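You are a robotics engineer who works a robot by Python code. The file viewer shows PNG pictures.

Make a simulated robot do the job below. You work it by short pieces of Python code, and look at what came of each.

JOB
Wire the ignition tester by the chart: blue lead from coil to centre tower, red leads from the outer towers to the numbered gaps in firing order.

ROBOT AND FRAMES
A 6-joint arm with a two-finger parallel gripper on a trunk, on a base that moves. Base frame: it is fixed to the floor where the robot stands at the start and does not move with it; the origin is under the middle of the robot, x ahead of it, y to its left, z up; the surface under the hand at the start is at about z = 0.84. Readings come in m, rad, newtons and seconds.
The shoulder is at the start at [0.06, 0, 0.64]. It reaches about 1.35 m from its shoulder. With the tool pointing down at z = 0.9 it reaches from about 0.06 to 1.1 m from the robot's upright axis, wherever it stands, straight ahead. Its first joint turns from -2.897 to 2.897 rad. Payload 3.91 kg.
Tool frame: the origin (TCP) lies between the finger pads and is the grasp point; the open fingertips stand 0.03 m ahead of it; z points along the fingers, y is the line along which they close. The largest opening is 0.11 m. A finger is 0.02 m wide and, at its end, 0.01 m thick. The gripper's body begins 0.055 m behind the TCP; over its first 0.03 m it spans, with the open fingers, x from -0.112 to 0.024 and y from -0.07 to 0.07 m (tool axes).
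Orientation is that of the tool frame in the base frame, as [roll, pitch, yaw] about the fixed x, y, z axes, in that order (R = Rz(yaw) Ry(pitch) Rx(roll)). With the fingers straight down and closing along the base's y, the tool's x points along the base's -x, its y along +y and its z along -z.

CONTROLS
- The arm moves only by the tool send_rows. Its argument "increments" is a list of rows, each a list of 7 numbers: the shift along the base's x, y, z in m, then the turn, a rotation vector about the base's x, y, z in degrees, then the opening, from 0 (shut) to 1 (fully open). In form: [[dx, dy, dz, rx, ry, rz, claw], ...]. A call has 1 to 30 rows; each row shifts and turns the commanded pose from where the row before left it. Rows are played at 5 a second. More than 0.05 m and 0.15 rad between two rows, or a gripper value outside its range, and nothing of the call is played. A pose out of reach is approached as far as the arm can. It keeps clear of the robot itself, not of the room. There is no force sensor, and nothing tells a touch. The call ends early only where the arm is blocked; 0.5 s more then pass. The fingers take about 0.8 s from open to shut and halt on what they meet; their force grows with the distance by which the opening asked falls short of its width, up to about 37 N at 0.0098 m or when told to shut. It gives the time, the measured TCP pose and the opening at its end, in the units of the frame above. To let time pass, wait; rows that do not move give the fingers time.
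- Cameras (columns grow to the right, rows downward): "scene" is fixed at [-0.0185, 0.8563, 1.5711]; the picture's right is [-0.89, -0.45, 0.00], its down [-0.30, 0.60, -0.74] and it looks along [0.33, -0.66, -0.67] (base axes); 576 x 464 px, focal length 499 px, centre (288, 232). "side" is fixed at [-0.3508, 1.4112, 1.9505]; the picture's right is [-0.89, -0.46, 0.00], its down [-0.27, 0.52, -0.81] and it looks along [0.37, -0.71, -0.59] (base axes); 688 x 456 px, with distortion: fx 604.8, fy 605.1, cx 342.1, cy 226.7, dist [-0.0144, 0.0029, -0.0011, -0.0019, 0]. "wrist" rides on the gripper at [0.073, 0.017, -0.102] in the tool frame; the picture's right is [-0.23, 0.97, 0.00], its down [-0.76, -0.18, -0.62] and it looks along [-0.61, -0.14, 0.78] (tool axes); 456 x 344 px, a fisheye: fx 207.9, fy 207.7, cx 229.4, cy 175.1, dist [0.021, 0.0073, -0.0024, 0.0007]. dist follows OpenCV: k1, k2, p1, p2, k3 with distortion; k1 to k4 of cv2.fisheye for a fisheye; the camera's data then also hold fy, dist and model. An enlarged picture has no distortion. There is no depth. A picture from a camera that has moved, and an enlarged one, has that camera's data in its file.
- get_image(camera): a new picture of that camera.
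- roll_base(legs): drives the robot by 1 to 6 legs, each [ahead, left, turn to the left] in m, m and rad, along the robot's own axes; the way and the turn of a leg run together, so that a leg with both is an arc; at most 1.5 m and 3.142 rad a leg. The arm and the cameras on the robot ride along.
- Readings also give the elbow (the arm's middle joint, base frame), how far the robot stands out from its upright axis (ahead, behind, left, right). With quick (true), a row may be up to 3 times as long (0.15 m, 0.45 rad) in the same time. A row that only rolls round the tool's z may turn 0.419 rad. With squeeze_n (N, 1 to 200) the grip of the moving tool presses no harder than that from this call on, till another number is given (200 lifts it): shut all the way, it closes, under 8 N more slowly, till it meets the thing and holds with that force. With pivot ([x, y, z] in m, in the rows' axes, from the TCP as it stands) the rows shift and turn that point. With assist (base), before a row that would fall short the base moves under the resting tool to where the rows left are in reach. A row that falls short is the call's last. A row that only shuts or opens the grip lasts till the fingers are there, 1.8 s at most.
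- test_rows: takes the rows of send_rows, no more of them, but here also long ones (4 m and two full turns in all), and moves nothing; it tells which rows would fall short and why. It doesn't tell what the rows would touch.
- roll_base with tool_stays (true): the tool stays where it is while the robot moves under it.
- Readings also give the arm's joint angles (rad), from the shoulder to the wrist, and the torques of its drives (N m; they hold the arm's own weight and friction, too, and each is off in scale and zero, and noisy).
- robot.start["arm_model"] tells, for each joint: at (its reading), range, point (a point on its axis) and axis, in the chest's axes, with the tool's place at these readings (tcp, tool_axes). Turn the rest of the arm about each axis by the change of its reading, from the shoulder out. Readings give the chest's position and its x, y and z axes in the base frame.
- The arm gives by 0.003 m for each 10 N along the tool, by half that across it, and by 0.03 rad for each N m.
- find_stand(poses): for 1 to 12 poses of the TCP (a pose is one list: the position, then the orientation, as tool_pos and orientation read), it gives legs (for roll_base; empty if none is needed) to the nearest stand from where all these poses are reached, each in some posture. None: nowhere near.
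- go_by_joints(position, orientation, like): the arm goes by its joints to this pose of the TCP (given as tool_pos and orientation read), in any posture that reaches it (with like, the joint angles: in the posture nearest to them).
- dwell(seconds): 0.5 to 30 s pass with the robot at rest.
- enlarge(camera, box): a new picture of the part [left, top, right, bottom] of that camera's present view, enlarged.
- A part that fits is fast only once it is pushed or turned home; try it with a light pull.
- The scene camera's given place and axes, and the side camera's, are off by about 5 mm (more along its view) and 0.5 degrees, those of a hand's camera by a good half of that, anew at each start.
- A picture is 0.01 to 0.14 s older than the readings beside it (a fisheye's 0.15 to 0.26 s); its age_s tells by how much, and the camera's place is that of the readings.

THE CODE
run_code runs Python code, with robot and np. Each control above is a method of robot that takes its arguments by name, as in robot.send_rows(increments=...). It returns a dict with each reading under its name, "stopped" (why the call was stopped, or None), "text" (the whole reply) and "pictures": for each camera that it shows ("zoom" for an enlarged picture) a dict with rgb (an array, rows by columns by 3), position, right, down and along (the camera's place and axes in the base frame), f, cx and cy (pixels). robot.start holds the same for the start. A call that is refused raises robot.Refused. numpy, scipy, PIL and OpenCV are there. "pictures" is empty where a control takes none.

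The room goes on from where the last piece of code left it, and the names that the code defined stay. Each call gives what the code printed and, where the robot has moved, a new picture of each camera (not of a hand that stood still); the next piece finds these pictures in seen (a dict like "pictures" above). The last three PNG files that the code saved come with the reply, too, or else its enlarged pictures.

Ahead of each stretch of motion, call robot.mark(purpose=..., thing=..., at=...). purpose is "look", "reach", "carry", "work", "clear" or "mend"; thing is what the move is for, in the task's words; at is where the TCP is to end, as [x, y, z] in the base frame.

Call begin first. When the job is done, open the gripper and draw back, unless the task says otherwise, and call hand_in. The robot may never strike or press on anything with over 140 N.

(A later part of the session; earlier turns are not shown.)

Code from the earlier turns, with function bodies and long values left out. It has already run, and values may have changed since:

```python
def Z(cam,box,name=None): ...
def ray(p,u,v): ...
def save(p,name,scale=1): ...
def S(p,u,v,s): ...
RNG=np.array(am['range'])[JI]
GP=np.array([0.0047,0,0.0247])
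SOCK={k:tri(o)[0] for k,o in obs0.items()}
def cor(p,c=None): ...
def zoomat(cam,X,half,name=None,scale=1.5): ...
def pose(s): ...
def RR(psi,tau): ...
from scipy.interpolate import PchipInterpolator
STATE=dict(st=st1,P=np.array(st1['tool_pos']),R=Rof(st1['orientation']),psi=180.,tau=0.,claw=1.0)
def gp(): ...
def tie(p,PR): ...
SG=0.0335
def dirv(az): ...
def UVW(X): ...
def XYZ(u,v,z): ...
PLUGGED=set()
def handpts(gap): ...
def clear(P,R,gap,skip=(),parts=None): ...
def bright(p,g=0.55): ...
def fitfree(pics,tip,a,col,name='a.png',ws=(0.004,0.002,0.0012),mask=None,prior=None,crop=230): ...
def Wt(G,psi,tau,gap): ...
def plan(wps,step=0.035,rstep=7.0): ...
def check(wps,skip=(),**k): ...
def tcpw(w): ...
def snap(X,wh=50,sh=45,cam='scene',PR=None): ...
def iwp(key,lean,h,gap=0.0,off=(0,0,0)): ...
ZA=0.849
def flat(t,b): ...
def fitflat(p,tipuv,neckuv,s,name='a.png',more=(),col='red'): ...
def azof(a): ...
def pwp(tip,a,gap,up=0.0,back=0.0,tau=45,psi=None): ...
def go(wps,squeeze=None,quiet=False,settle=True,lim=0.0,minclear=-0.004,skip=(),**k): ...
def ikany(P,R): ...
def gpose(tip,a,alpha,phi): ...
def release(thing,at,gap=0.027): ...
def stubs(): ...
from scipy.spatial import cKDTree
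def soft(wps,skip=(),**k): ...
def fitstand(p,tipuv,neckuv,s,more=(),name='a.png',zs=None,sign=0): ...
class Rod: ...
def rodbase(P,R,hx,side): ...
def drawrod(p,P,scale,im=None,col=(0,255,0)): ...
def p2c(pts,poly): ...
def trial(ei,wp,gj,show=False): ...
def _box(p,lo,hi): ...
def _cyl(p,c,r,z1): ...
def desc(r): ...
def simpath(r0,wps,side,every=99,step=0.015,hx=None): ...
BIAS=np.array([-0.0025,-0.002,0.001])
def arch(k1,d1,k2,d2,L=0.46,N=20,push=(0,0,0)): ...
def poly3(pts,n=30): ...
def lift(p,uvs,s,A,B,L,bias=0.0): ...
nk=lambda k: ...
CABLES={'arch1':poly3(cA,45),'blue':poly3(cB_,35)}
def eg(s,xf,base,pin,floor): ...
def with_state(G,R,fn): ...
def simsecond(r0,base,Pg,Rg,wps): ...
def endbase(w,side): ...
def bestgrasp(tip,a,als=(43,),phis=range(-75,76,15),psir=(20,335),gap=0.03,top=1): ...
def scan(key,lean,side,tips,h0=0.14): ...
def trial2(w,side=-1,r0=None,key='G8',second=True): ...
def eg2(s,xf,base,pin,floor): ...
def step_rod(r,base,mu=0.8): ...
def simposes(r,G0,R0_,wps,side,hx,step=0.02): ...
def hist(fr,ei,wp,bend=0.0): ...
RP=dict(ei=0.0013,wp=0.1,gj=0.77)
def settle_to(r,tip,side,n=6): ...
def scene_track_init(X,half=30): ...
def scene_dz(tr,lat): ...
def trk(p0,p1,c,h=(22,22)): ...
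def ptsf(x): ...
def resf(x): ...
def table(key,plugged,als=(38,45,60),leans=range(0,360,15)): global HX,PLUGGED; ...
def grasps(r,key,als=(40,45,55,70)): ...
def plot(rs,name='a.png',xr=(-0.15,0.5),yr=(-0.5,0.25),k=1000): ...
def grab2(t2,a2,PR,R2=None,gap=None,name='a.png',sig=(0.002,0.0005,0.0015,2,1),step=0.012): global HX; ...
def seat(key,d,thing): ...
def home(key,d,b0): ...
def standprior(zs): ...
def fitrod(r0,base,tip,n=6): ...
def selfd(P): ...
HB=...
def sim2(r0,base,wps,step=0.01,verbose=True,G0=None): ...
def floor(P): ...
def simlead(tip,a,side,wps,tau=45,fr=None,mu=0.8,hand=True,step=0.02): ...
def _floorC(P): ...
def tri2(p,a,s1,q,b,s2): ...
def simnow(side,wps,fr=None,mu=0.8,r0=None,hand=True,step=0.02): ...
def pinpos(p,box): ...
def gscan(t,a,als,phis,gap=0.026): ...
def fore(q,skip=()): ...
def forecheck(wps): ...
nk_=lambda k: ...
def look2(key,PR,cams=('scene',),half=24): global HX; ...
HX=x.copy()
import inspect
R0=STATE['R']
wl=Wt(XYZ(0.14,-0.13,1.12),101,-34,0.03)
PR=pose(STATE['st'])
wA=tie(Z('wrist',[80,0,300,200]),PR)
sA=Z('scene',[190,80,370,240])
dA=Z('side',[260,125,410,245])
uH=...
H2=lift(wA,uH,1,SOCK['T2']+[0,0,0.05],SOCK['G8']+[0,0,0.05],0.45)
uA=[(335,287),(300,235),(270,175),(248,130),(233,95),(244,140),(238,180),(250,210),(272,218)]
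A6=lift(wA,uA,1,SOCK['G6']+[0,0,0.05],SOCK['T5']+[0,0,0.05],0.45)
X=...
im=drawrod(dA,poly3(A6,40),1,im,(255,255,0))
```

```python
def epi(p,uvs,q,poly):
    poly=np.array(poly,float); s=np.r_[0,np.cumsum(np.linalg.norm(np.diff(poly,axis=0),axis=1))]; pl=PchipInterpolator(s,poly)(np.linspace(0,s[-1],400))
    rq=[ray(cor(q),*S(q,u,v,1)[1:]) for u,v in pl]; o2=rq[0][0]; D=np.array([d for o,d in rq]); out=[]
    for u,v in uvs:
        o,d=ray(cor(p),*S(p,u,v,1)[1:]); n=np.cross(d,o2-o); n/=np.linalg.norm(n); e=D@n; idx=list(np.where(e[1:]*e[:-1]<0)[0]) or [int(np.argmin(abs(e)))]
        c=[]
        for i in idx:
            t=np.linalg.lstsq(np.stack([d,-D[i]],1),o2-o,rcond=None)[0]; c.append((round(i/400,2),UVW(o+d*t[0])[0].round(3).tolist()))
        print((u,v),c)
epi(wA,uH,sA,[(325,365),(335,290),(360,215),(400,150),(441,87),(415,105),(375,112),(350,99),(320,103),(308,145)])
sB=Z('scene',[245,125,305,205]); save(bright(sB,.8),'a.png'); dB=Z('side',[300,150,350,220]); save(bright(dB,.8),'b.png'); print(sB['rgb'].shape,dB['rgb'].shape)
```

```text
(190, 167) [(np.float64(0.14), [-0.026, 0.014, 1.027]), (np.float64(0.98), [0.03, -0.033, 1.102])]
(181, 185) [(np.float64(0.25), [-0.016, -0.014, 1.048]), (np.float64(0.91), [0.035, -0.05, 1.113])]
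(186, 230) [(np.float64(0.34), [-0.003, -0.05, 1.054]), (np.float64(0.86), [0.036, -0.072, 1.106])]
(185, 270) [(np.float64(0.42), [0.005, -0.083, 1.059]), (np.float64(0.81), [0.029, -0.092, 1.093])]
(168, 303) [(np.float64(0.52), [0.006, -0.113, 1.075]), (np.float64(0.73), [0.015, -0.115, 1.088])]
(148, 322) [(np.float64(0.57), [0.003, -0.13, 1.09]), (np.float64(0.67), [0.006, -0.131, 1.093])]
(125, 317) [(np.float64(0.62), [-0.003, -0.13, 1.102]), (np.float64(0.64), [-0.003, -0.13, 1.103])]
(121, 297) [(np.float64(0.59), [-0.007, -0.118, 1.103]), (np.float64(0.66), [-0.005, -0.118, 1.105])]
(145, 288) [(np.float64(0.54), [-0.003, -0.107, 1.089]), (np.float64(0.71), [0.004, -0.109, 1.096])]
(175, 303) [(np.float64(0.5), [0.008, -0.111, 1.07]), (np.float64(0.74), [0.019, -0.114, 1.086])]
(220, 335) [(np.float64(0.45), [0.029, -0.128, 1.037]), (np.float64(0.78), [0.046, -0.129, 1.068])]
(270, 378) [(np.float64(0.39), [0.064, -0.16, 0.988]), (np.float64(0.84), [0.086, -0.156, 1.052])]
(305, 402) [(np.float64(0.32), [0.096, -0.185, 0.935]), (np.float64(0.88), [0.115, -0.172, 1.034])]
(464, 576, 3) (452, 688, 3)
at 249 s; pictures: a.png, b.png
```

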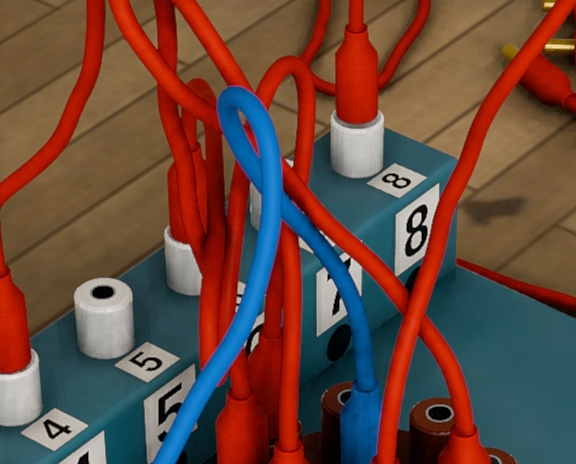

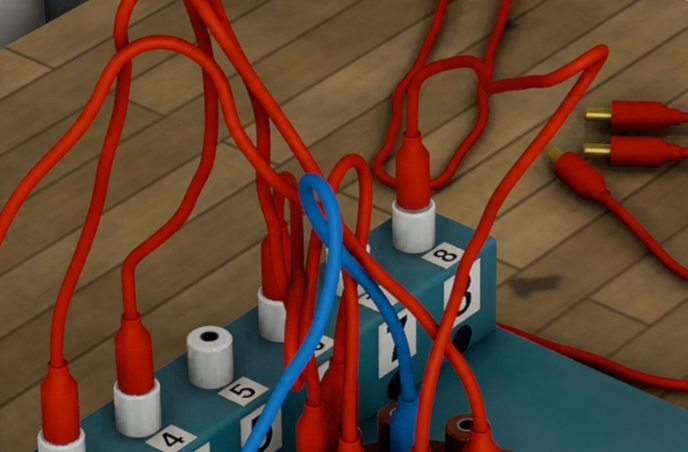

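```python
U2X=lambda L:np.array([XYZ(*p) for p in L])
CABLES['H']=poly3(U2X([(-0.029,0.029,1.0),(-0.026,0.014,1.027),(-0.016,-0.014,1.048),(-0.003,-0.05,1.054),(0.005,-0.083,1.059),(0.006,-0.113,1.075),(0.003,-0.13,1.09),(-0.003,-0.13,1.102),(-0.006,-0.118,1.104),(0.004,-0.109,1.096),(0.019,-0.114,1.086),(0.046,-0.129,1.068),(0.086,-0.156,1.052),(0.115,-0.172,1.036),(0.136,-0.175,1.025),(0.14,-0.175,1.0)]),45)
epi(wA,uA,sA,[(222,215),(222,190),(230,173),(236,190),(234,250),(236,315),(243,270),(252,215),(262,175),(276,161),(284,180),(276,230),(268,290)])
table('G5',PLUGGED,als=(30,33,36,40,45),leans=list(range(30,76,5))+list(range(315,360,5)))
table('T6',PLUGGED|{'G5'},als=(38,45,55,62),leans=range(210,310,10))
```

```text
(335, 287) [(np.float64(0.12), [0.12, -0.065, 1.014])]
(300, 235) [(np.float64(0.47), [0.07, -0.012, 0.985])]
(270, 175) [(np.float64(0.44), [0.039, 0.028, 1.006])]
(248, 130) [(np.float64(0.4), [0.018, 0.055, 1.019])]
(233, 95) [(np.float64(0.26), [0.024, 0.048, 1.057])]
(244, 140) [(np.float64(0.55), [0.035, 0.022, 1.052])]
(238, 180) [(np.float64(0.72), [0.05, -0.023, 1.079]), (np.float64(0.84), [0.034, -0.007, 1.052])]
(250, 210) [(np.float64(0.74), [0.056, -0.036, 1.068]), (np.float64(0.8), [0.047, -0.028, 1.051])]
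(272, 218) [(np.float64(0.68), [0.069, -0.034, 1.057])]
G5
   30 30:7f/10 35:6f/8 40:5f/7 45:5f/2 50:4f/3 55:5f/2 60:7f/2 65:8f/1 70:6c/2 315:5f/6 320:5f/8 325:6f/8 330:7f/10 335:9f/13 340:12f/14 345:14f/16 350:15f/19 355:17f/22
   33 30:7f/11 35:5f/9 40:5f/7 45:4f/1 50:3f/4 55:3f/2 60:5f/1 65:6f/1 70:4c/1 315:4f/6 320:5f/7 325:5f/9 330:7f/11 335:9f/13 340:11f/15 345:14f/18 350:15f/21 355:17f/22
   36 30:7f/11X 35:5f/10X 40:4f/7 45:3f/1 50:1f/4 55:1f/1 60:3f/2 65:5f/1 70:3c/1 315:3f/6 320:4f/8 325:5f/10 330:7f/11 335:9f/14 340:11f/17 345:13f/20 350:15f/22 355:17f/22X
   40 30:7f/13X 35:5f/10X 40:3f/6X 45:2f/2X 50:0f/3X 55:0f/2 60:1f/2 65:2f/1 70:3f/1 315:2f/8 320:3f/9 325:5f/10 330:7f/13 335:9f/17 340:11f/19 345:13f/21X 350:15f/22X 355:17f/23X
   45 30:7f/16X 35:5f/11X 40:2f/6X 45:1f/3X 50:0f/4X 70:0f/1 315:1f/8 320:2f/11 325:5f/14 330:7f/16 335:9f/18X 340:11f/20X 345:13f/21X 350:15f/22X 355:17f/23X
T6
   38 210:6f/4 220:9f/7 230:10f/14 240:8f/22 250:6f/26 260:5f/28 270:5f/30 280:5f/28 290:6f/18 300:3f/4
   45 210:6f/4 220:10f/9 230:11f/19 240:9f/24 250:6f/27 260:5f/28 270:4f/30 280:4f/28 290:5f/18 300:3f/1
   55 210:6f/9 220:10f/17 230:10f/22 240:9f/25 250:7f/27 260:5f/28 270:4f/29 280:3f/27 290:3f/18
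   62 210:6f/14 220:9f/19 230:10f/24 240:8f/25 250:7f/26 260:5f/27 270:4f/28 280:3f/26 290:0c/10
at 249 s; pictures: none, as the robot has not moved
```

```python
CABLES['A6']=poly3(U2X([(0.14,-0.075,0.998),(0.135,-0.072,1.018),(0.12,-0.062,1.016),(0.07,-0.012,0.99),(0.039,0.028,1.0),(0.02,0.055,1.02),(0.022,0.05,1.045),(0.035,0.022,1.052),(0.04,-0.015,1.055),(0.05,-0.028,1.05),(0.05,-0.015,1.025),(0.041,0,1.0)]),40)
sE=zoomat('scene',np.array([0.575,-0.39,0.85]),24); dE=zoomat('side',np.array([0.575,-0.39,0.85]),22)
save(bright(sE,.8),'a.png'); save(bright(dE,.8),'b.png'); print(sE['rgb'].shape,dE['rgb'].shape)
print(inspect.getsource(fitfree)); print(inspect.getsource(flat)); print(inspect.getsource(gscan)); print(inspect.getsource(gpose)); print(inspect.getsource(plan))
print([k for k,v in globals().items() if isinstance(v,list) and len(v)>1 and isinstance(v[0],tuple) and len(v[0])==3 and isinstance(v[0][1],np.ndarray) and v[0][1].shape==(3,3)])
```

```text
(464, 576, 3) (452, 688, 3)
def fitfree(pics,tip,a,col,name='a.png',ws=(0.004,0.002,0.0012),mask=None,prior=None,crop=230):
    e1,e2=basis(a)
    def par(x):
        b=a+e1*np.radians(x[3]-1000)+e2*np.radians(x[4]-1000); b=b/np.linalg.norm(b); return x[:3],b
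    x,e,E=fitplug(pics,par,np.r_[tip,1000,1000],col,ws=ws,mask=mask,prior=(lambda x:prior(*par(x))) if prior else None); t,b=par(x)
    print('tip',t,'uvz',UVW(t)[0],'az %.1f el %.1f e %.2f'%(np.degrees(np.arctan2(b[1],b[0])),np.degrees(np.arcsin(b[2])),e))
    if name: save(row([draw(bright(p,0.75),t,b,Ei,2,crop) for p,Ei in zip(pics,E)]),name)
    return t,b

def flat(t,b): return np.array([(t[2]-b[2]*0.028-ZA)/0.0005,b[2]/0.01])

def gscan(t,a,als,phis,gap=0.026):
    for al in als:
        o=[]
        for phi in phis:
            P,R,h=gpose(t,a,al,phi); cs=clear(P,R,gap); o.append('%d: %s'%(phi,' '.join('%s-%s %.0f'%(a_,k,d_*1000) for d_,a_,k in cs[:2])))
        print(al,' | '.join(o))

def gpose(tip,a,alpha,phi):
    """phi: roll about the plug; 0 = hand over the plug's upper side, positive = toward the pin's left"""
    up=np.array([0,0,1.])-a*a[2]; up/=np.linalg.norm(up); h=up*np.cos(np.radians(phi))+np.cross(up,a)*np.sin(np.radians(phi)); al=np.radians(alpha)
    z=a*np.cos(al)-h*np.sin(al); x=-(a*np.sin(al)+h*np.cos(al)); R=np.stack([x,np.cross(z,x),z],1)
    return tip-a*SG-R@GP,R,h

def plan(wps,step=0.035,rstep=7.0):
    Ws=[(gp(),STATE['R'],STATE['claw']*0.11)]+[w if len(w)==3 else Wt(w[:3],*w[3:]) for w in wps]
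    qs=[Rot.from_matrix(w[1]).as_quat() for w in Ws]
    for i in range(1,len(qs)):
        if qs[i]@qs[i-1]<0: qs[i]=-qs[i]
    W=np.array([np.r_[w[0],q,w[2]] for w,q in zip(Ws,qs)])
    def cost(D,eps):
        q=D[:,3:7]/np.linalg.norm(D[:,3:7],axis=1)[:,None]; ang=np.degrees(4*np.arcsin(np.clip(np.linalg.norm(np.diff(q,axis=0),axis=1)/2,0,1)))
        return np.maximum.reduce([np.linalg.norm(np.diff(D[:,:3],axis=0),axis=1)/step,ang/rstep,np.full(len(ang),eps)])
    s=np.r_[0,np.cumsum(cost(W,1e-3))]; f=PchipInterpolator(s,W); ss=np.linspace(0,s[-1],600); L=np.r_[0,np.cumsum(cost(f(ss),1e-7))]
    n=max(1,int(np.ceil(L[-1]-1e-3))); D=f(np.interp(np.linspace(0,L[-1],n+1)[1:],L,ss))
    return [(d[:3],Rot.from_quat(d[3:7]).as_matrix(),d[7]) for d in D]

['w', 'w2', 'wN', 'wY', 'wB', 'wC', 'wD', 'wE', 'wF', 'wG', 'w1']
at 249 s; pictures: a.png, b.png
```

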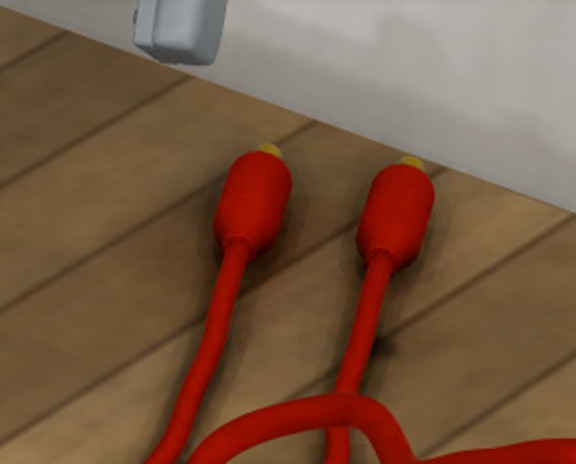

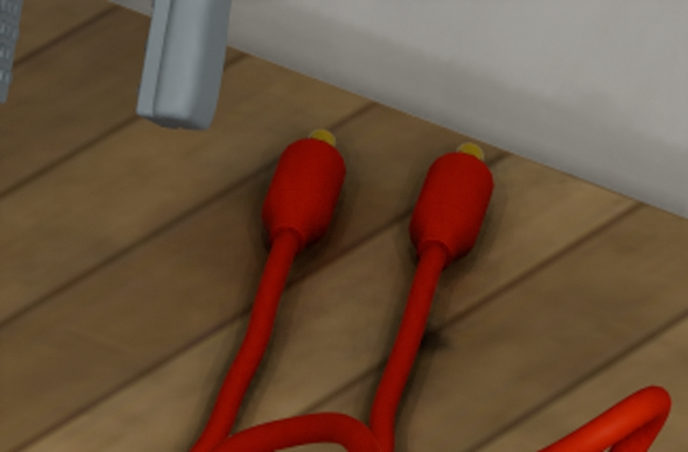

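```python
tE1,aE1=fitflat(sE,(270,152),(237,243),1,name='a.png',more=[dE])
tE2,aE2=fitflat(sE,(413,164),(381,257),1,name='b.png',more=[dE])
print(np.linalg.norm(tE1-tE2))
for nm in ['wN','wY','wB','wC','wD','wE','wF','wG','w1','w2']:
    print(nm)
    for P,R,g in globals()[nm]:
        z=R[:,2]; y=R[:,1]; psi=(np.degrees(np.arctan2(y[1],y[0]))-90)%360
        print('   ',UVW(P)[0].round(3),'yaz-90 %.0f'%psi,'tilt %.0f'%np.degrees(np.arccos(-z[2])),'lean %.0f'%(azof(-z)%360),g)
```

```text
tip [ 0.604  -0.4302  0.8491] uvz [ 0.4022 -0.5455  0.8491] az -71.9 el 0.1 e 0.13
tip [ 0.5668 -0.4378  0.851 ] uvz [ 0.3671 -0.56    0.851 ] az -72.6 el -0.0 e 0.12
0.03800685585809139
wN
    [ 0.031 -0.196  1.171] yaz-90 118 tilt 45 lean 118 0.0
    [-0.088 -0.166  1.181] yaz-90 100 tilt 45 lean 100 0.0
    [-0.088 -0.186  1.121] yaz-90 95 tilt 45 lean 95 0.0
    [-0.048 -0.286  1.031] yaz-90 95 tilt 45 lean 95 0.0
    [ 0.082 -0.246  1.006] yaz-90 110 tilt 45 lean 110 0.0
    [ 0.141 -0.172  0.99 ] yaz-90 122 tilt 45 lean 122 0.0
    [ 0.141 -0.172  0.966] yaz-90 122 tilt 45 lean 122 0.0
wY
    [ 0.08 -0.22  1.18] yaz-90 75 tilt 17 lean 75 0
    [ 0.06  -0.2    1.195] yaz-90 5 tilt 3 lean 185 0
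    [ 0.045 -0.16   1.195] yaz-90 300 tilt 15 lean 300 0
    [ 0.042 -0.149  1.176] yaz-90 260 tilt 45 lean 260 0.0
wB
    [ 0.251 -0.056  0.912] yaz-90 358 tilt 8 lean 178 0
    [ 0.22 -0.06  1.  ] yaz-90 348 tilt 5 lean 348 0
    [ 0.13  -0.035  1.03 ] yaz-90 335 tilt 25 lean 335 0
    [0.04  0.027 1.013] yaz-90 326 tilt 41 lean 326 0.0
    [0.003 0.043 0.99 ] yaz-90 326 tilt 41 lean 326 0.0
wC
    [ 0.256 -0.055  0.922] yaz-90 356 tilt 8 lean 176 0
    [ 0.29 -0.08  1.05] yaz-90 330 tilt 0 lean 0 0
    [ 0.22 -0.1   1.09] yaz-90 302 tilt 15 lean 302 0
    [ 0.12  -0.055  1.05 ] yaz-90 302 tilt 32 lean 302 0
    [0.04  0.027 1.013] yaz-90 316 tilt 41 lean 316 0.0
    [0.003 0.043 0.99 ] yaz-90 326 tilt 41 lean 326 0.0
wD
    [ 0.256 -0.055  0.922] yaz-90 356 tilt 8 lean 176 0
    [ 0.26 -0.07  1.1 ] yaz-90 340 tilt 5 lean 160 0
    [ 0.18 -0.06  1.22] yaz-90 305 tilt 0 lean 0 0
    [ 0.1  -0.04  1.14] yaz-90 292 tilt 25 lean 292 0
    [0.04  0.027 1.023] yaz-90 311 tilt 41 lean 311 0.0
    [0.003 0.043 0.99 ] yaz-90 326 tilt 41 lean 326 0.0
wE
    [ 0.251 -0.056  0.922] yaz-90 2 tilt 6 lean 182 0
    [ 0.235 -0.05   1.08 ] yaz-90 35 tilt 2 lean 215 0
    [ 0.16  -0.     1.215] yaz-90 82 tilt 15 lean 82 0
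    [0.055 0.075 1.205] yaz-90 88 tilt 33 lean 88 0
    [0.018 0.076 1.103] yaz-90 70 tilt 41 lean 70 0.0
    [0.007 0.059 1.018] yaz-90 62 tilt 41 lean 62 0.0
    [0.002 0.044 0.99 ] yaz-90 62 tilt 41 lean 62 0.0
wF
    [ 0.254 -0.058  0.922] yaz-90 356 tilt 8 lean 176 0
    [ 0.28 -0.11  1.05] yaz-90 330 tilt 8 lean 330 0
    [ 0.21  -0.145  1.11 ] yaz-90 295 tilt 28 lean 295 0
    [ 0.125 -0.075  1.085] yaz-90 296 tilt 38 lean 296 0
    [0.039 0.009 1.023] yaz-90 312 tilt 41 lean 312 0.0
    [0.014 0.038 1.003] yaz-90 324 tilt 41 lean 324 0.0
    [0.003 0.043 0.99 ] yaz-90 326 tilt 41 lean 326 0.0
wG
    [ 0.259 -0.06   0.922] yaz-90 352 tilt 10 lean 172 0
    [ 0.31 -0.12  1.  ] yaz-90 310 tilt 8 lean 130 0
    [ 0.25 -0.14  1.02] yaz-90 268 tilt 5 lean 268 0
    [ 0.15  -0.075  1.03 ] yaz-90 280 tilt 25 lean 280 0
    [0.05  0.006 1.018] yaz-90 310 tilt 41 lean 310 0.0
    [0.014 0.038 1.003] yaz-90 324 tilt 41 lean 324 0.0
    [0.003 0.043 0.99 ] yaz-90 326 tilt 41 lean 326 0.0
w1
    [ 0.236 -0.155  0.924] yaz-90 1 tilt 10 lean 1 0
    [ 0.25 -0.17  1.05] yaz-90 338 tilt 6 lean 338 0
    [ 0.21 -0.16  1.13] yaz-90 299 tilt 16 lean 299 0
    [ 0.14 -0.13  1.12] yaz-90 281 tilt 34 lean 281 0
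w2
    [ 0.085 -0.085  1.06 ] yaz-90 277 tilt 46 lean 277 0
    [ 0.056 -0.022  1.011] yaz-90 273 tilt 54 lean 273 0.0
    [0.044 0.    0.995] yaz-90 271 tilt 54 lean 271 0.0
    [0.043 0.003 0.99 ] yaz-90 271 tilt 54 lean 271 0.0
at 249 s; pictures: a.png, b.png
```

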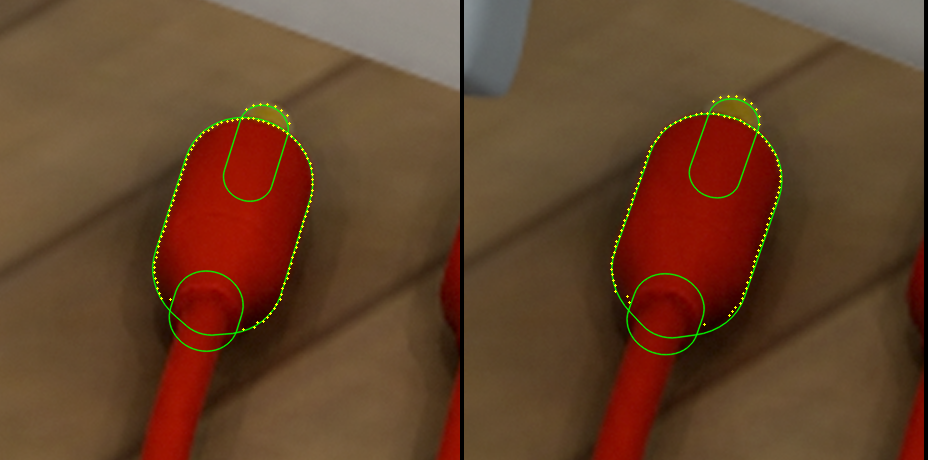

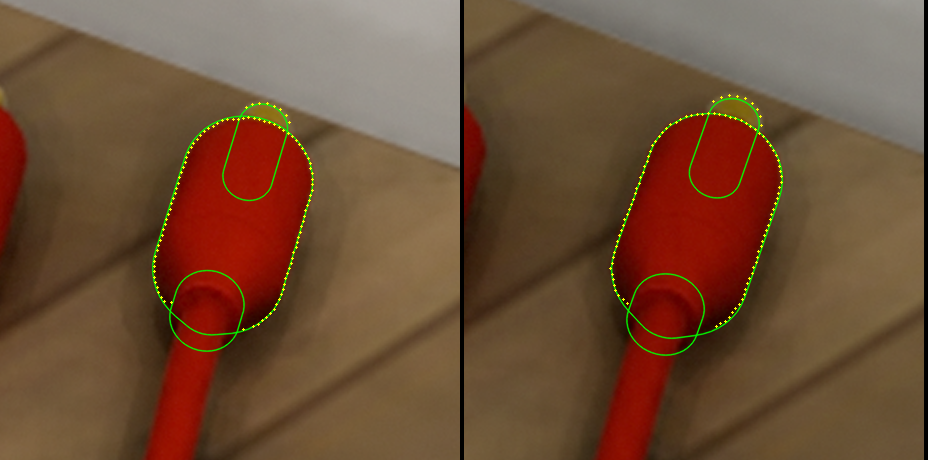

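```python
gscan(tE1,aE1,(33,36,38,40,45),(-15,0,15))
print({k:(v.min(0).round(3),v.max(0).round(3)) for k,v in HB.items()})
print(RP)
sL=Z('scene',[270,80,430,210]); save(bright(sL,.8),'a.png')
```

```text
33 -15: finger-table -5 cam-table 6 | 0: finger-table 1 cam-table 7 | 15: finger-table -5 cam-table -2
36 -15: finger-table -5 cam-table 14 | 0: finger-table 1 cam-table 15 | 15: finger-table -5 cam-table 5
38 -15: finger-table -5 cam-table 19 | 0: finger-table 1 cam-table 20 | 15: finger-table -5 cam-table 10
40 -15: finger-table -5 cam-table 24 | 0: finger-table 1 cam-table 26 | 15: finger-table -5 cam-table 16
45 -15: finger-table -5 copper-wall 25 | 0: finger-table 1 copper-wall 38 | 15: finger-table -5 cam-table 28
{'rail': (array([-0.024, -0.07 , -0.085]), array([ 0.024,  0.07 , -0.055])), 'body': (array([-0.031, -0.07 , -0.115]), array([ 0.031,  0.07 , -0.08 ])), 'cam': (array([ 0.055, -0.003, -0.135]), array([ 0.096,  0.037, -0.092])), 'copper': (array([-0.112, -0.05 , -0.149]), array([-0.04 ,  0.022, -0.035])), 'wrist': (array([-0.058, -0.058, -0.26 ]), array([ 0.058,  0.058, -0.14 ]))}
{'ei': 0.0013, 'wp': 0.1, 'gj': 0.77}
at 249 s; pictures: a.png
```

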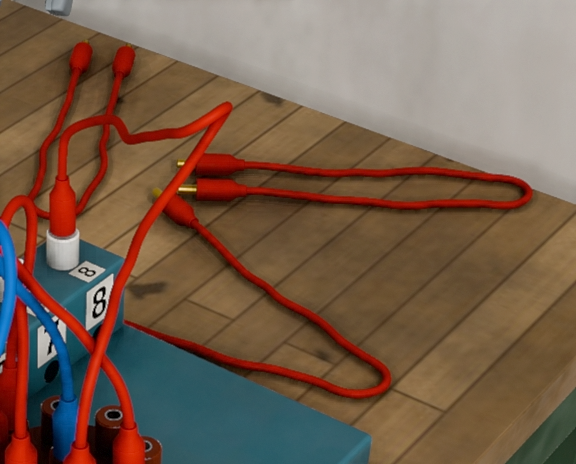

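```python
print('B',UVW(CABLES['B'][::3]).round(3).tolist()); print('D',UVW(CABLES['D'][::3]).round(3).tolist())
HXs=HX.copy()
for al in (33,35):
    HX=np.array([0,0,0,1000.+al,1000.])
    for lu in (32,38,44,50,62):
        o=[]
        for h in (0.02,-0.0145):
            w_=iwp('G5',lu-10.85,h); R=w_[1]; P=w_[0]-R@GP; q=ikany(P,R); o.append('j5 %.3f'%q[4])
        cs=clear(P+BIAS,R,0.022,skip=['G5'])
        ds={c:min((round(cKDTree(pts@R.T+P+BIAS).query(X)[0].min(),3),a) for a,pts in handpts(0.0175).items()) for c,X in stubs().items()}
        print(al,lu,o,cs[:4],{c:(float(v[0]),v[1]) for c,v in ds.items() if v[0]<0.02})
HX=HXs; print(RNG)
```

```text
B [[0.14, 0.025, 0.987], [0.139, 0.025, 1.017], [0.119, 0.013, 1.038], [0.109, 0.0, 1.064], [0.111, -0.009, 1.094], [0.111, -0.009, 1.125], [0.11, -0.004, 1.156], [0.094, 0.011, 1.174], [0.065, 0.024, 1.175], [0.043, 0.034, 1.153], [0.024, 0.036, 1.129], [0.009, 0.035, 1.102], [0.003, 0.035, 1.072], [0.001, 0.038, 1.041], [0.0, 0.04, 1.01]]
D [[0.14, 0.075, 0.987], [0.14, 0.066, 1.016], [0.137, 0.048, 1.041], [0.14, 0.031, 1.067], [0.142, 0.017, 1.094], [0.144, 0.006, 1.123], [0.138, 0.001, 1.153], [0.116, 0.001, 1.175], [0.087, 0.01, 1.174], [0.064, 0.019, 1.157], [0.046, 0.024, 1.131], [0.039, 0.028, 1.102], [0.034, 0.03, 1.072], [0.032, 0.03, 1.041], [0.03, 0.03, 1.01]]
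33 32 ['j5 2.010', 'j5 1.949'] [(0.0068, 'finger', 'pG4'), (0.034, 'rail', 'pG3'), (0.0471, 'copper', 'chart'), (0.0572, 'body', 'pG3')] {'G3': (0.015, 'body'), 'G4': (0.004, 'rail'), 'B': (0.015, 'cam'), 'D': (0.002, 'cam')}
33 38 ['j5 1.994', 'j5 1.933'] [(0.0052, 'finger', 'pG4'), (0.0307, 'rail', 'pG3'), (0.0476, 'copper', 'chart'), (0.0522, 'body', 'pG3')] {'G3': (0.009, 'body'), 'G4': (0.004, 'rail'), 'B': (0.012, 'cam'), 'D': (0.003, 'body')}
33 44 ['j5 1.974', 'j5 1.914'] [(0.0048, 'finger', 'pG4'), (0.0302, 'rail', 'pG3'), (0.0469, 'copper', 'pG3'), (0.049, 'body', 'pG3')] {'G3': (0.002, 'body'), 'G4': (0.002, 'body'), 'arch1': (0.019, 'body'), 'B': (0.009, 'cam'), 'D': (0.002, 'cam')}
33 50 ['j5 1.949', 'j5 1.890'] [(0.0031, 'finger', 'pG4'), (0.0306, 'rail', 'pG3'), (0.0372, 'copper', 'pG3'), (0.0479, 'body', 'pG3')] {'G3': (0.004, 'rail'), 'G4': (0.003, 'rail'), 'arch1': (0.017, 'body'), 'B': (0.007, 'cam'), 'D': (0.001, 'cam')}
33 62 ['j5 1.887', 'j5 1.829'] [(0.0059, 'finger', 'pG4'), (0.0176, 'copper', 'pG3'), (0.0343, 'rail', 'pG3'), (0.0474, 'body', 'pG3')] {'G3': (0.003, 'body'), 'G4': (0.002, 'finger'), 'arch1': (0.009, 'wrist'), 'B': (0.002, 'finger'), 'D': (0.003, 'cam')}
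35 32 ['j5 2.039', 'j5 1.978'] [(0.0068, 'finger', 'pG4'), (0.0326, 'rail', 'pG3'), (0.0436, 'copper', 'chart'), (0.056, 'body', 'pG3')] {'G3': (0.015, 'body'), 'G4': (0.006, 'rail'), 'B': (0.018, 'finger'), 'D': (0.002, 'cam')}
35 38 ['j5 2.022', 'j5 1.962'] [(0.0051, 'finger', 'pG4'), (0.0286, 'rail', 'pG3'), (0.0441, 'copper', 'chart'), (0.0504, 'body', 'pG3')] {'G3': (0.009, 'body'), 'G4': (0.005, 'rail'), 'B': (0.015, 'finger'), 'D': (0.003, 'rail')}
35 44 ['j5 2.001', 'j5 1.941'] [(0.0042, 'finger', 'pG4'), (0.0278, 'rail', 'pG3'), (0.0462, 'copper', 'chart'), (0.0467, 'body', 'pG3')] {'G3': (0.003, 'body'), 'G4': (0.004, 'body'), 'arch1': (0.019, 'body'), 'B': (0.011, 'finger'), 'D': (0.002, 'cam')}
35 50 ['j5 1.975', 'j5 1.916'] [(0.0019, 'finger', 'pG4'), (0.028, 'rail', 'pG3'), (0.037, 'copper', 'pG3'), (0.0452, 'body', 'pG3')] {'G3': (0.004, 'rail'), 'G4': (0.001, 'rail'), 'arch1': (0.016, 'body'), 'B': (0.008, 'finger'), 'D': (0.001, 'cam')}
35 62 ['j5 1.910', 'j5 1.853'] [(0.0047, 'finger', 'pG4'), (0.017, 'copper', 'pG3'), (0.0314, 'rail', 'pG3'), (0.0443, 'body', 'pG3')] {'G3': (0.004, 'body'), 'G4': (0.003, 'finger'), 'arch1': (0.01, 'wrist'), 'B': (0.002, 'finger'), 'D': (0.001, 'body')}
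[[-2.8623  2.8623]
 [-1.4661  2.0595]
 [ 0.0349  2.5656]
 [-2.8623  2.8623]
 [-2.0071  2.0071]
 [-3.002   3.002 ]]
at 249 s; pictures: none, as the robot has not moved
```

```python
HX=np.array([0,0,0,1034.,1000.])
LG=45-10.85
def carry1(t,a):
    G=t-a*SG-BIAS; ps=azof(a)+180
    return [Wt(G+[0,0,0.04]+dirv(ps)*0.01,ps,55,0),Wt(XYZ(0.345,-0.41,1.02),ps+22,38,0),Wt(XYZ(0.28,-0.26,1.10),172,8,0),Wt(XYZ(0.22,-0.13,1.07),207,-20,0),Wt(XYZ(0.18,-0.062,1.012),LG+180,-30,0),iwp('G5',LG,0.006)]
import time; t0=time.time()
r1=simlead(tE1,aE1,-1,carry1(tE1,aE1),tau=56); print(desc(r1),time.time()-t0)
plot(r1.hist[::6]+[r1],'a.png',yr=(-0.6,0.25))
print(UVW(r1.P[::2]).round(2).tolist())
G0=pwp(tE1,aE1,0,tau=56)
with_state(G0[0],G0[1],lambda:None)
```

```text
tip uvz [ 0.24  -0.327  0.843] az -60 el -15 apex uvz [ 0.039 -0.168  0.944]  15.398117542266846
[[0.14, -0.03, 1.01], [0.13, -0.05, 1.04], [0.11, -0.09, 1.03], [0.09, -0.12, 1.0], [0.06, -0.14, 0.97], [0.04, -0.17, 0.94], [0.07, -0.19, 0.93], [0.11, -0.2, 0.91], [0.15, -0.23, 0.89], [0.18, -0.26, 0.87], [0.21, -0.29, 0.86]]
at 249 s; pictures: a.png
```

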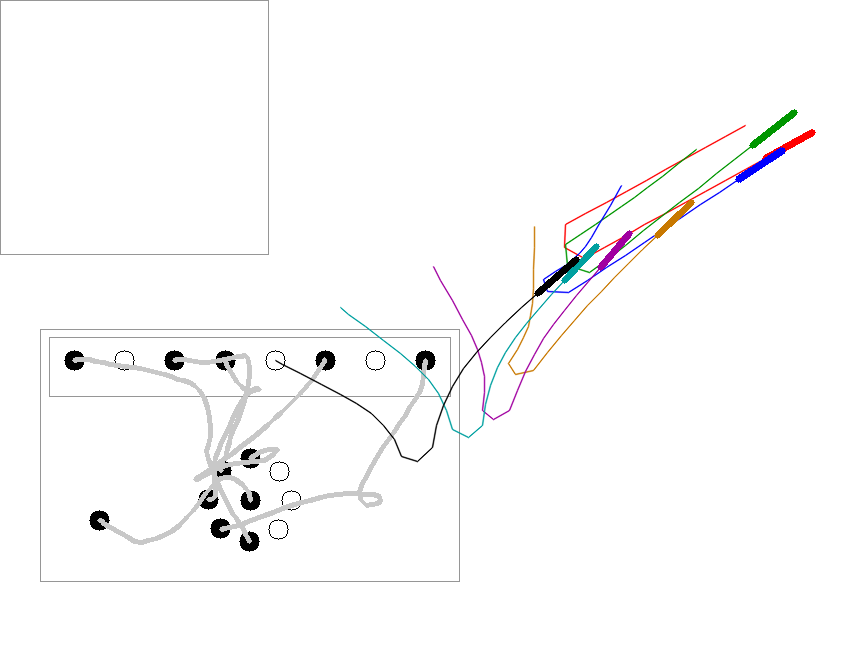

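```python
G=tE1-aE1*SG-BIAS; ps=azof(aE1)+180
end=[Wt(XYZ(0.235,-0.12,1.06),207,-20,0),Wt(XYZ(0.18,-0.062,1.012),LG+180,-30,0),iwp('G5',LG,0.006)]
vA=[Wt(G+[0,0,0.04]+dirv(ps)*0.01,ps,55,0),Wt(XYZ(0.375,-0.42,1.08),ps+25,45,0),Wt(XYZ(0.375,-0.30,1.25),185,30,0),Wt(XYZ(0.375,-0.16,1.26),214,28,0),Wt(XYZ(0.35,-0.11,1.18),214,12,0),Wt(XYZ(0.29,-0.115,1.11),212,-8,0)]+end
vB=[Wt(G+[0,0,0.04]+dirv(ps)*0.01,ps,55,0),Wt(XYZ(0.385,-0.41,1.04),ps+15,45,0),Wt(XYZ(0.385,-0.27,1.17),165,30,0),Wt(XYZ(0.35,-0.14,1.16),200,8,0),Wt(XYZ(0.29,-0.115,1.11),207,-8,0)]+end
rs=[]
for v in (vA,vB):
    with_state(G0[0],G0[1],lambda:check(v,skip=('G5',)))
    r=simlead(tE1,aE1,-1,v,tau=56,step=0.015); rs.append(r); print(desc(r)); print(UVW(r.P[::2]).round(2).tolist())
plot(rs[0].hist[::10]+[rs[0]],'a.png',yr=(-0.6,0.25)); plot(rs[1].hist[::10]+[rs[1]],'b.png',yr=(-0.6,0.25))
```

```text
rows 32 qmin [-0.18  0.15  0.73 -1.11  0.76 -0.73] qmax [0.41 0.38 1.69 0.37 1.96 1.55] dq 0.19 ok edge 0.114 maxrow 0.036
   {'finger': (0.0135, 'pG4', 31)}
tip uvz [ 0.346 -0.214  0.843] az -22 el -29 apex uvz [ 0.144 -0.223  1.024] 
[[0.14, -0.03, 1.01], [0.14, -0.05, 1.04], [0.15, -0.09, 1.05], [0.15, -0.14, 1.05], [0.15, -0.18, 1.04], [0.14, -0.22, 1.02], [0.17, -0.21, 0.99], [0.2, -0.2, 0.96], [0.23, -0.19, 0.92], [0.26, -0.2, 0.89], [0.3, -0.2, 0.87]]
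rows 29 qmin [-0.18  0.18  0.93 -1.11  0.76 -0.55] qmax [0.41 0.35 1.69 0.1  1.96 1.55] dq 0.16 ok edge 0.123 maxrow 0.035
   {'finger': (0.0135, 'pG4', 28)}
tip uvz [ 0.304 -0.289  0.843] az -47 el -29 apex uvz [ 0.129 -0.224  1.035] 
[[0.14, -0.03, 1.01], [0.14, -0.05, 1.04], [0.15, -0.09, 1.06], [0.15, -0.14, 1.05], [0.14, -0.18, 1.04], [0.13, -0.22, 1.03], [0.15, -0.22, 1.0], [0.18, -0.22, 0.96], [0.21, -0.22, 0.93], [0.24, -0.24, 0.89], [0.27, -0.26, 0.87]]
at 249 s; pictures: a.png, b.png
```

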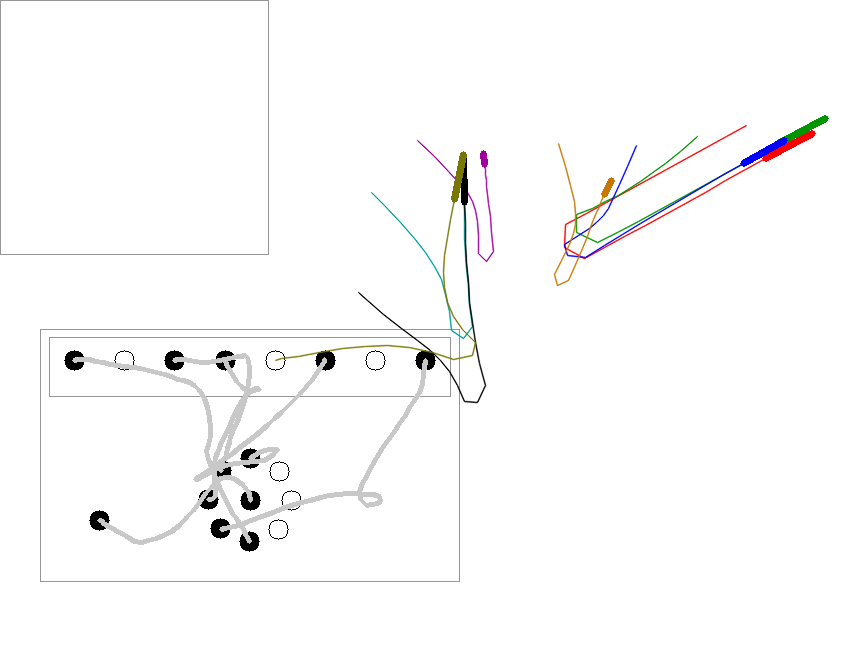

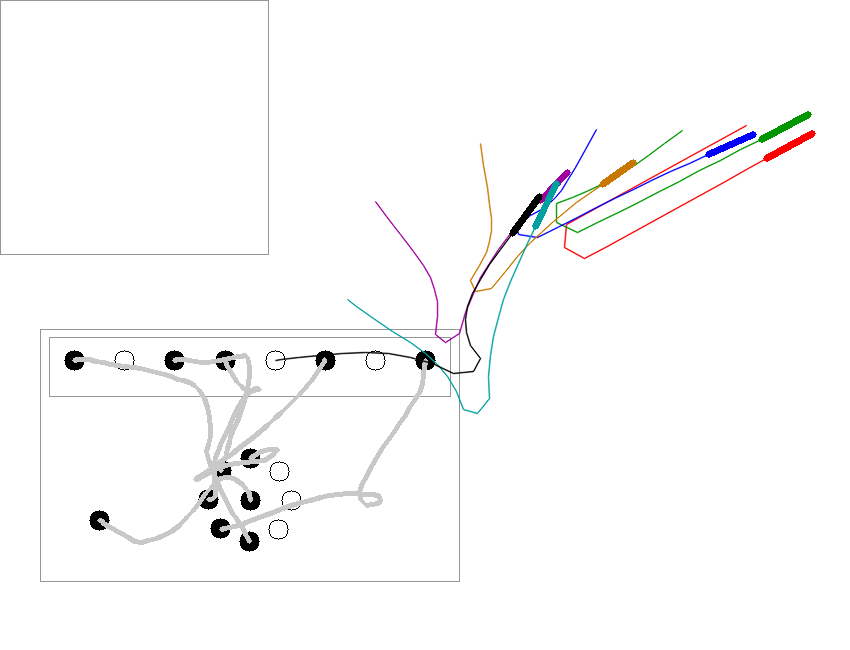

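```python
wh=pwp(tE1,aE1,0.028,up=0.022,back=0.015,tau=56)
w=[Wt(XYZ(0.25,-0.24,1.12),104,-5,0.028),Wt(XYZ(0.35,-0.42,0.99),108,42,0.028),wh]
check(w); soft(w); forecheck(w)
```

```text
rows 17 qmin [ 0.3   0.08  1.21 -1.16  0.75  1.  ] qmax [0.4  0.29 1.72 0.45 1.88 1.6 ] dq 0.12 ok edge 0.141 maxrow 0.033
   {'finger': (0.0232, 'table', 16), 'cam': (0.0319, 'table', 16)}
   cables near: {}
   forearm 16 (0.101, 'pG8', {})
at 249 s; pictures: none, as the robot has not moved
```

```python
robot.mark(purpose='reach',thing='red lead',at=tcpw(pwp(tE1,aE1,0.028,tau=56)))
go(w)
PR=pose(STATE['st']); wP=tie(zoomat('wrist',tE1-aE1*0.028,45),PR); save(bright(wP),'a.png')
sP=zoomat('scene',tE1-aE1*0.07+[0,0,0.03],55); save(bright(sP,.8),'b.png')
```

```text
t 254.3 gp [ 0.5888 -0.3836  0.8724] err mm [-2.7 -1.6  2.4] rot [0.3  0.08 0.28] gap 0.0282 tq [-1.54, -30.06, 2.5, -27.48, -0.82, 0.69, -0.04]
at 254 s; pictures: scene, wrist, side, a.png, b.png
```

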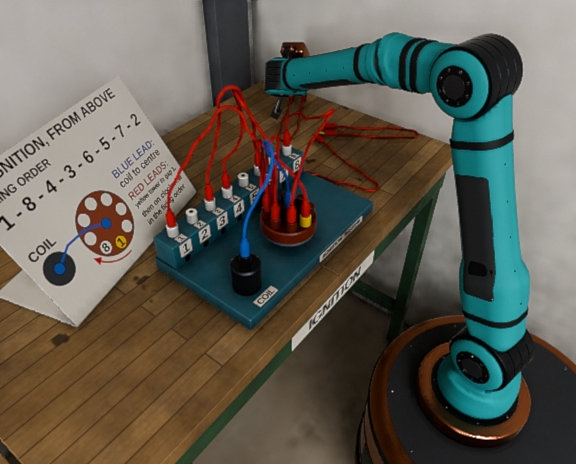

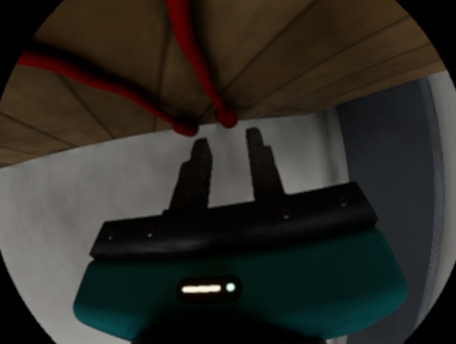

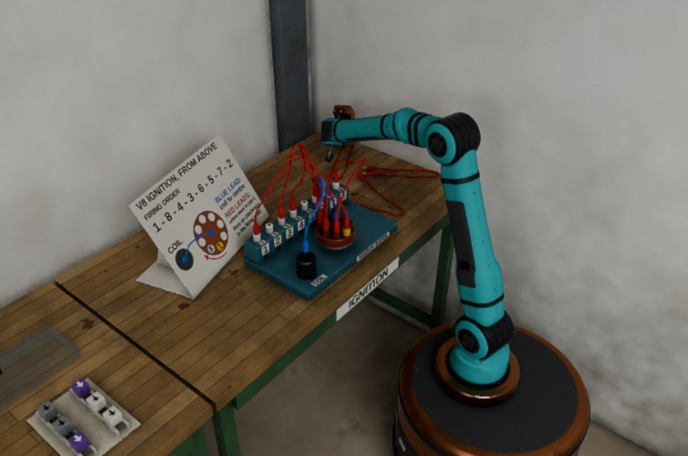

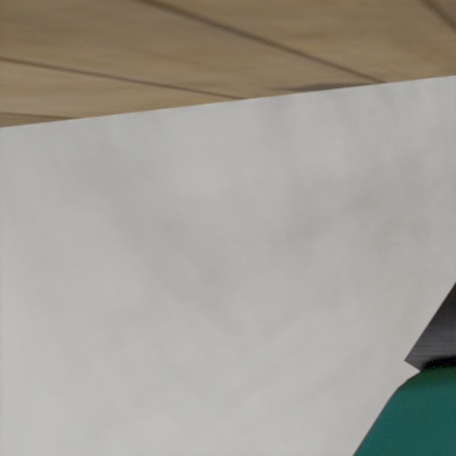

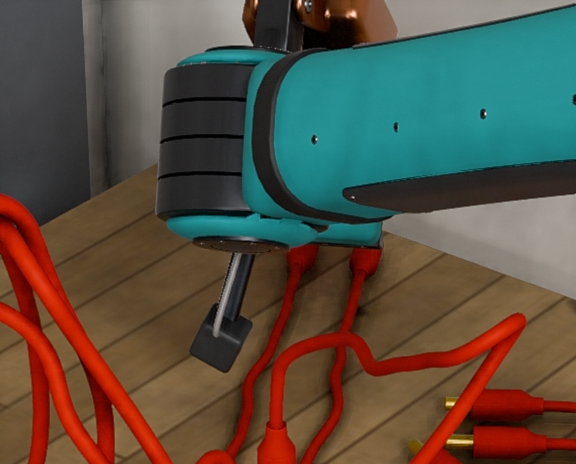

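```python
wP,_=snap(tE1-aE1*0.028,40,PR=PR)
t2,a2=fitfree([wP,sE,dE],tE1,aE1,'red',name='a.png',prior=flat,crop=260)
t3,a3=fitfree([wP],t2,a2,'red',name='b.png',prior=lambda t,b:np.r_[flat(t,b),((t-t2)@a2)/0.002,np.cross(b,aE1)[2]/0.03],crop=260)
print('dG',(t2-a2*SG)-(PR[0]+PR[1]@GP),(t3-a3*SG)-(PR[0]+PR[1]@GP),ZA)
```

```text
tip [ 0.6055 -0.4333  0.8473] uvz [ 0.4043 -0.5483  0.8473] az -72.1 el 0.1 e 0.18
tip [ 0.6063 -0.4323  0.8486] uvz [ 0.4049 -0.5471  0.8486] az -71.7 el -0.0 e 0.05
dG [ 0.0064 -0.0178 -0.0252] [ 0.007  -0.0168 -0.0237] 0.849
at 254 s; pictures: a.png, b.png
```

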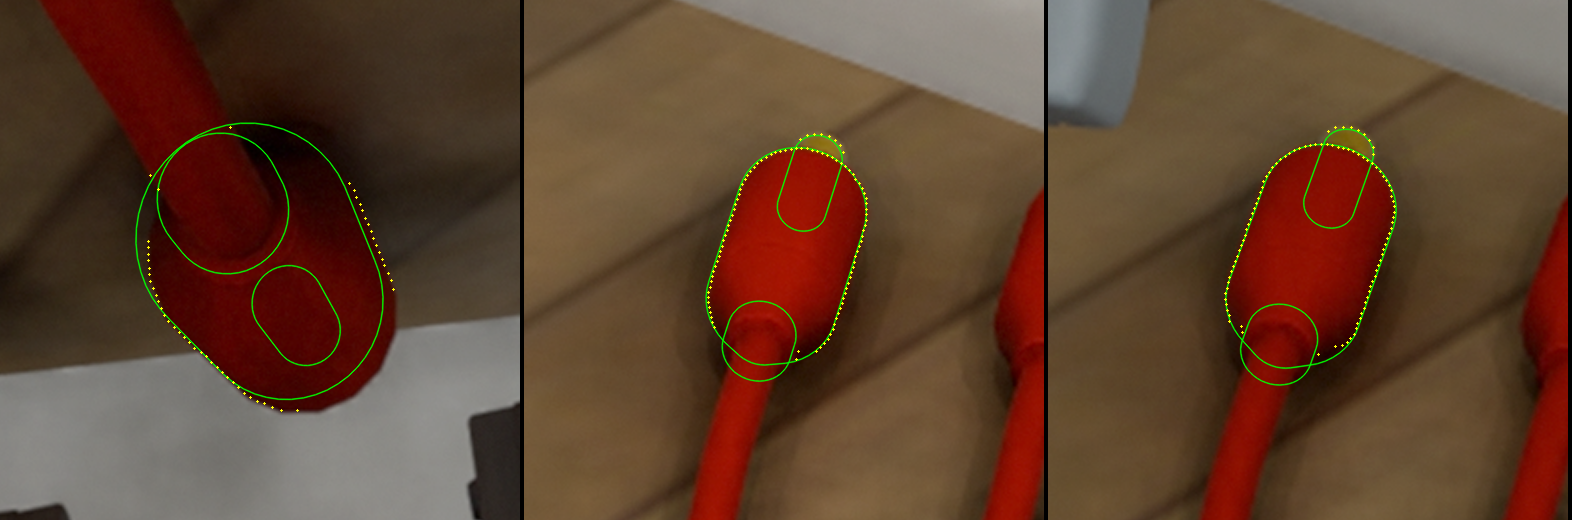

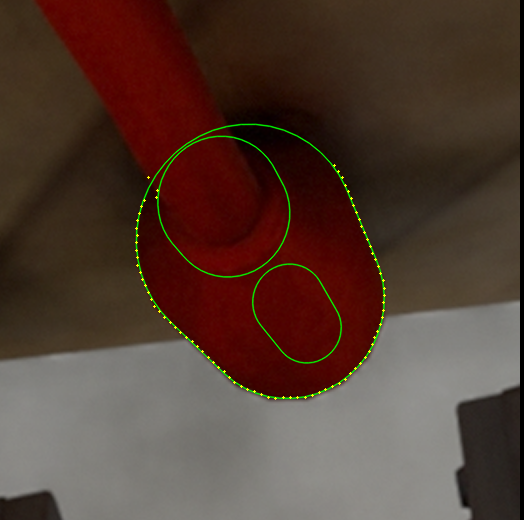

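```python
robot.mark(purpose='reach',thing='red lead',at=tcpw(pwp(t3,a3,0.028,tau=56)))
grab2(t3+[0,0,0.0004],a3,PR,R2=RR(azof(a3)+180,56),gap=0.027)
print(STATE['st']['text'][:600])
```

```text
dG [ 0.007  -0.0168 -0.0233] axis in tool [-0.5587  0.      0.8294]
t 255.9 gp [ 0.5972 -0.4008  0.8486] err mm [-1.2 -1.9  1.9] rot [0.19 0.13 0.17] gap 0.0153 tq [-1.78, -31.77, 3.45, -25.98, -0.94, 0.61, -0.03]
HX [ 0.82 -0.12 -0.01] [33.7  0. ] e 0.04
t: 255.9
tool_pos: [0.5917, -0.3838, 0.8663]
orientation: [-3.139, 0.979, 1.89]
finger_gap: 0.0153
joint angles: [0.415, 0.316, 0.0, 1.721, -1.192, 0.724, 1.634]
joint torques: [-1.78, -31.77, 3.45, -25.98, -0.94, 0.61, -0.03]
elbow: [0.0656, -0.0139, 1.1901]
joints allow a turn about the tool's z of: [1.396, -4.538]
robot x, y, heading: [-0.1992, 0.0795, -0.003]
stands out: [0.836, 0.305, 0.305, 0.495]
chest position: [-0.1376, 0.0782, 0.6394]
chest axes: [[1.0, -0.0018, -0.0042], [0.0018, 1.0, 0.0015], [0.0042, -0.0015, 1.0]]
at 256 s; pictures: scene, wrist, side, a.png
```

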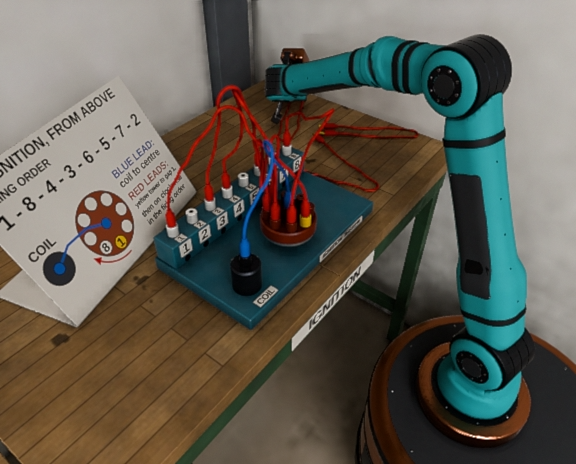

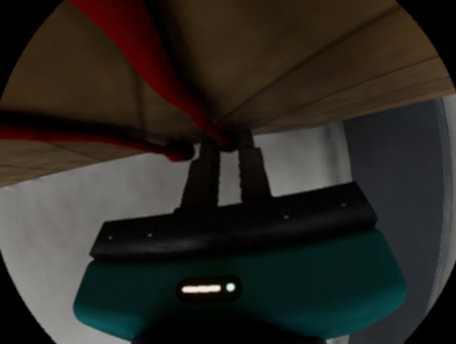

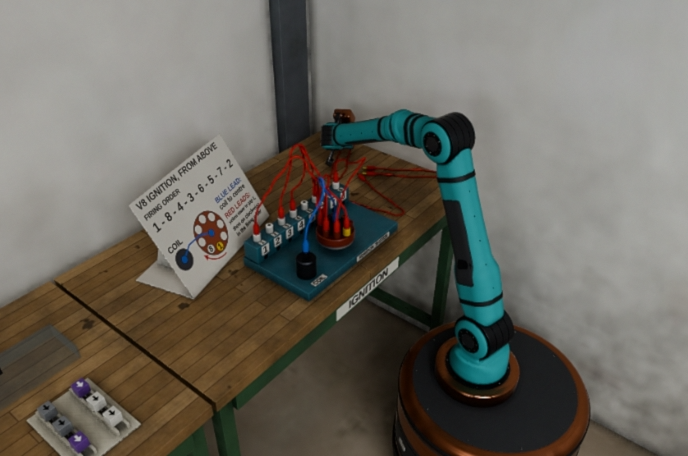

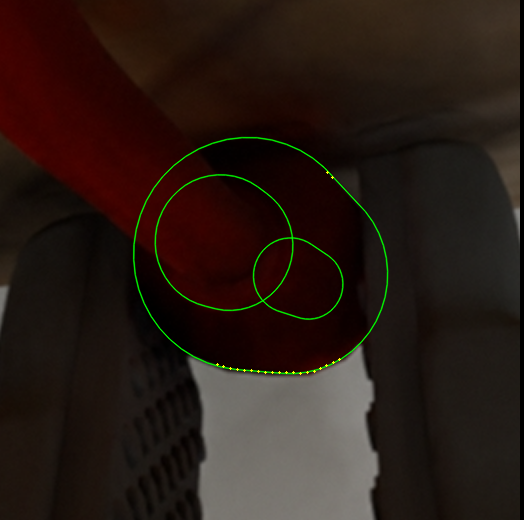

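```python
G=gp().copy(); ps=azof(a3)+180
v1=[Wt(G+[0,0,0.04]+dirv(ps)*0.01,ps,55,0),Wt(XYZ(0.385,-0.41,1.04),ps+15,45,0),Wt(XYZ(0.385,-0.27,1.17),165,30,0),Wt(XYZ(0.35,-0.14,1.16),200,8,0),Wt(XYZ(0.29,-0.115,1.11),207,-8,0)]
check(v1); soft(v1); forecheck(v1)
robot.mark(purpose='carry',thing='red lead',at=tcpw(iwp('G5',LG,0.006)))
go(v1)
save(Z('scene',[150,20,450,260])['rgb'],'a.png'); save(Z('side',[230,70,470,260])['rgb'],'b.png')
```

```text
rows 22 qmin [ 0.06  0.18  0.93 -1.11  0.75 -0.55] qmax [0.41 0.35 1.69 0.1  1.87 1.55] dq 0.16 ok edge 0.123 maxrow 0.035
   {'finger': (0.0331, 'table', 0)}
   cables near: {}
   forearm 0 (0.113, 'pG8', {})
t 261.6 gp [0.5739 0.0123 1.1123] err mm [-1.  -1.4  2.3] rot [ 0.27  0.04 -0.02] gap 0.0153 tq [-1.3, -30.1, 2.4, -25.84, -0.11, 0.52, 0.02]
at 262 s; pictures: scene, wrist, side, a.png, b.png
```

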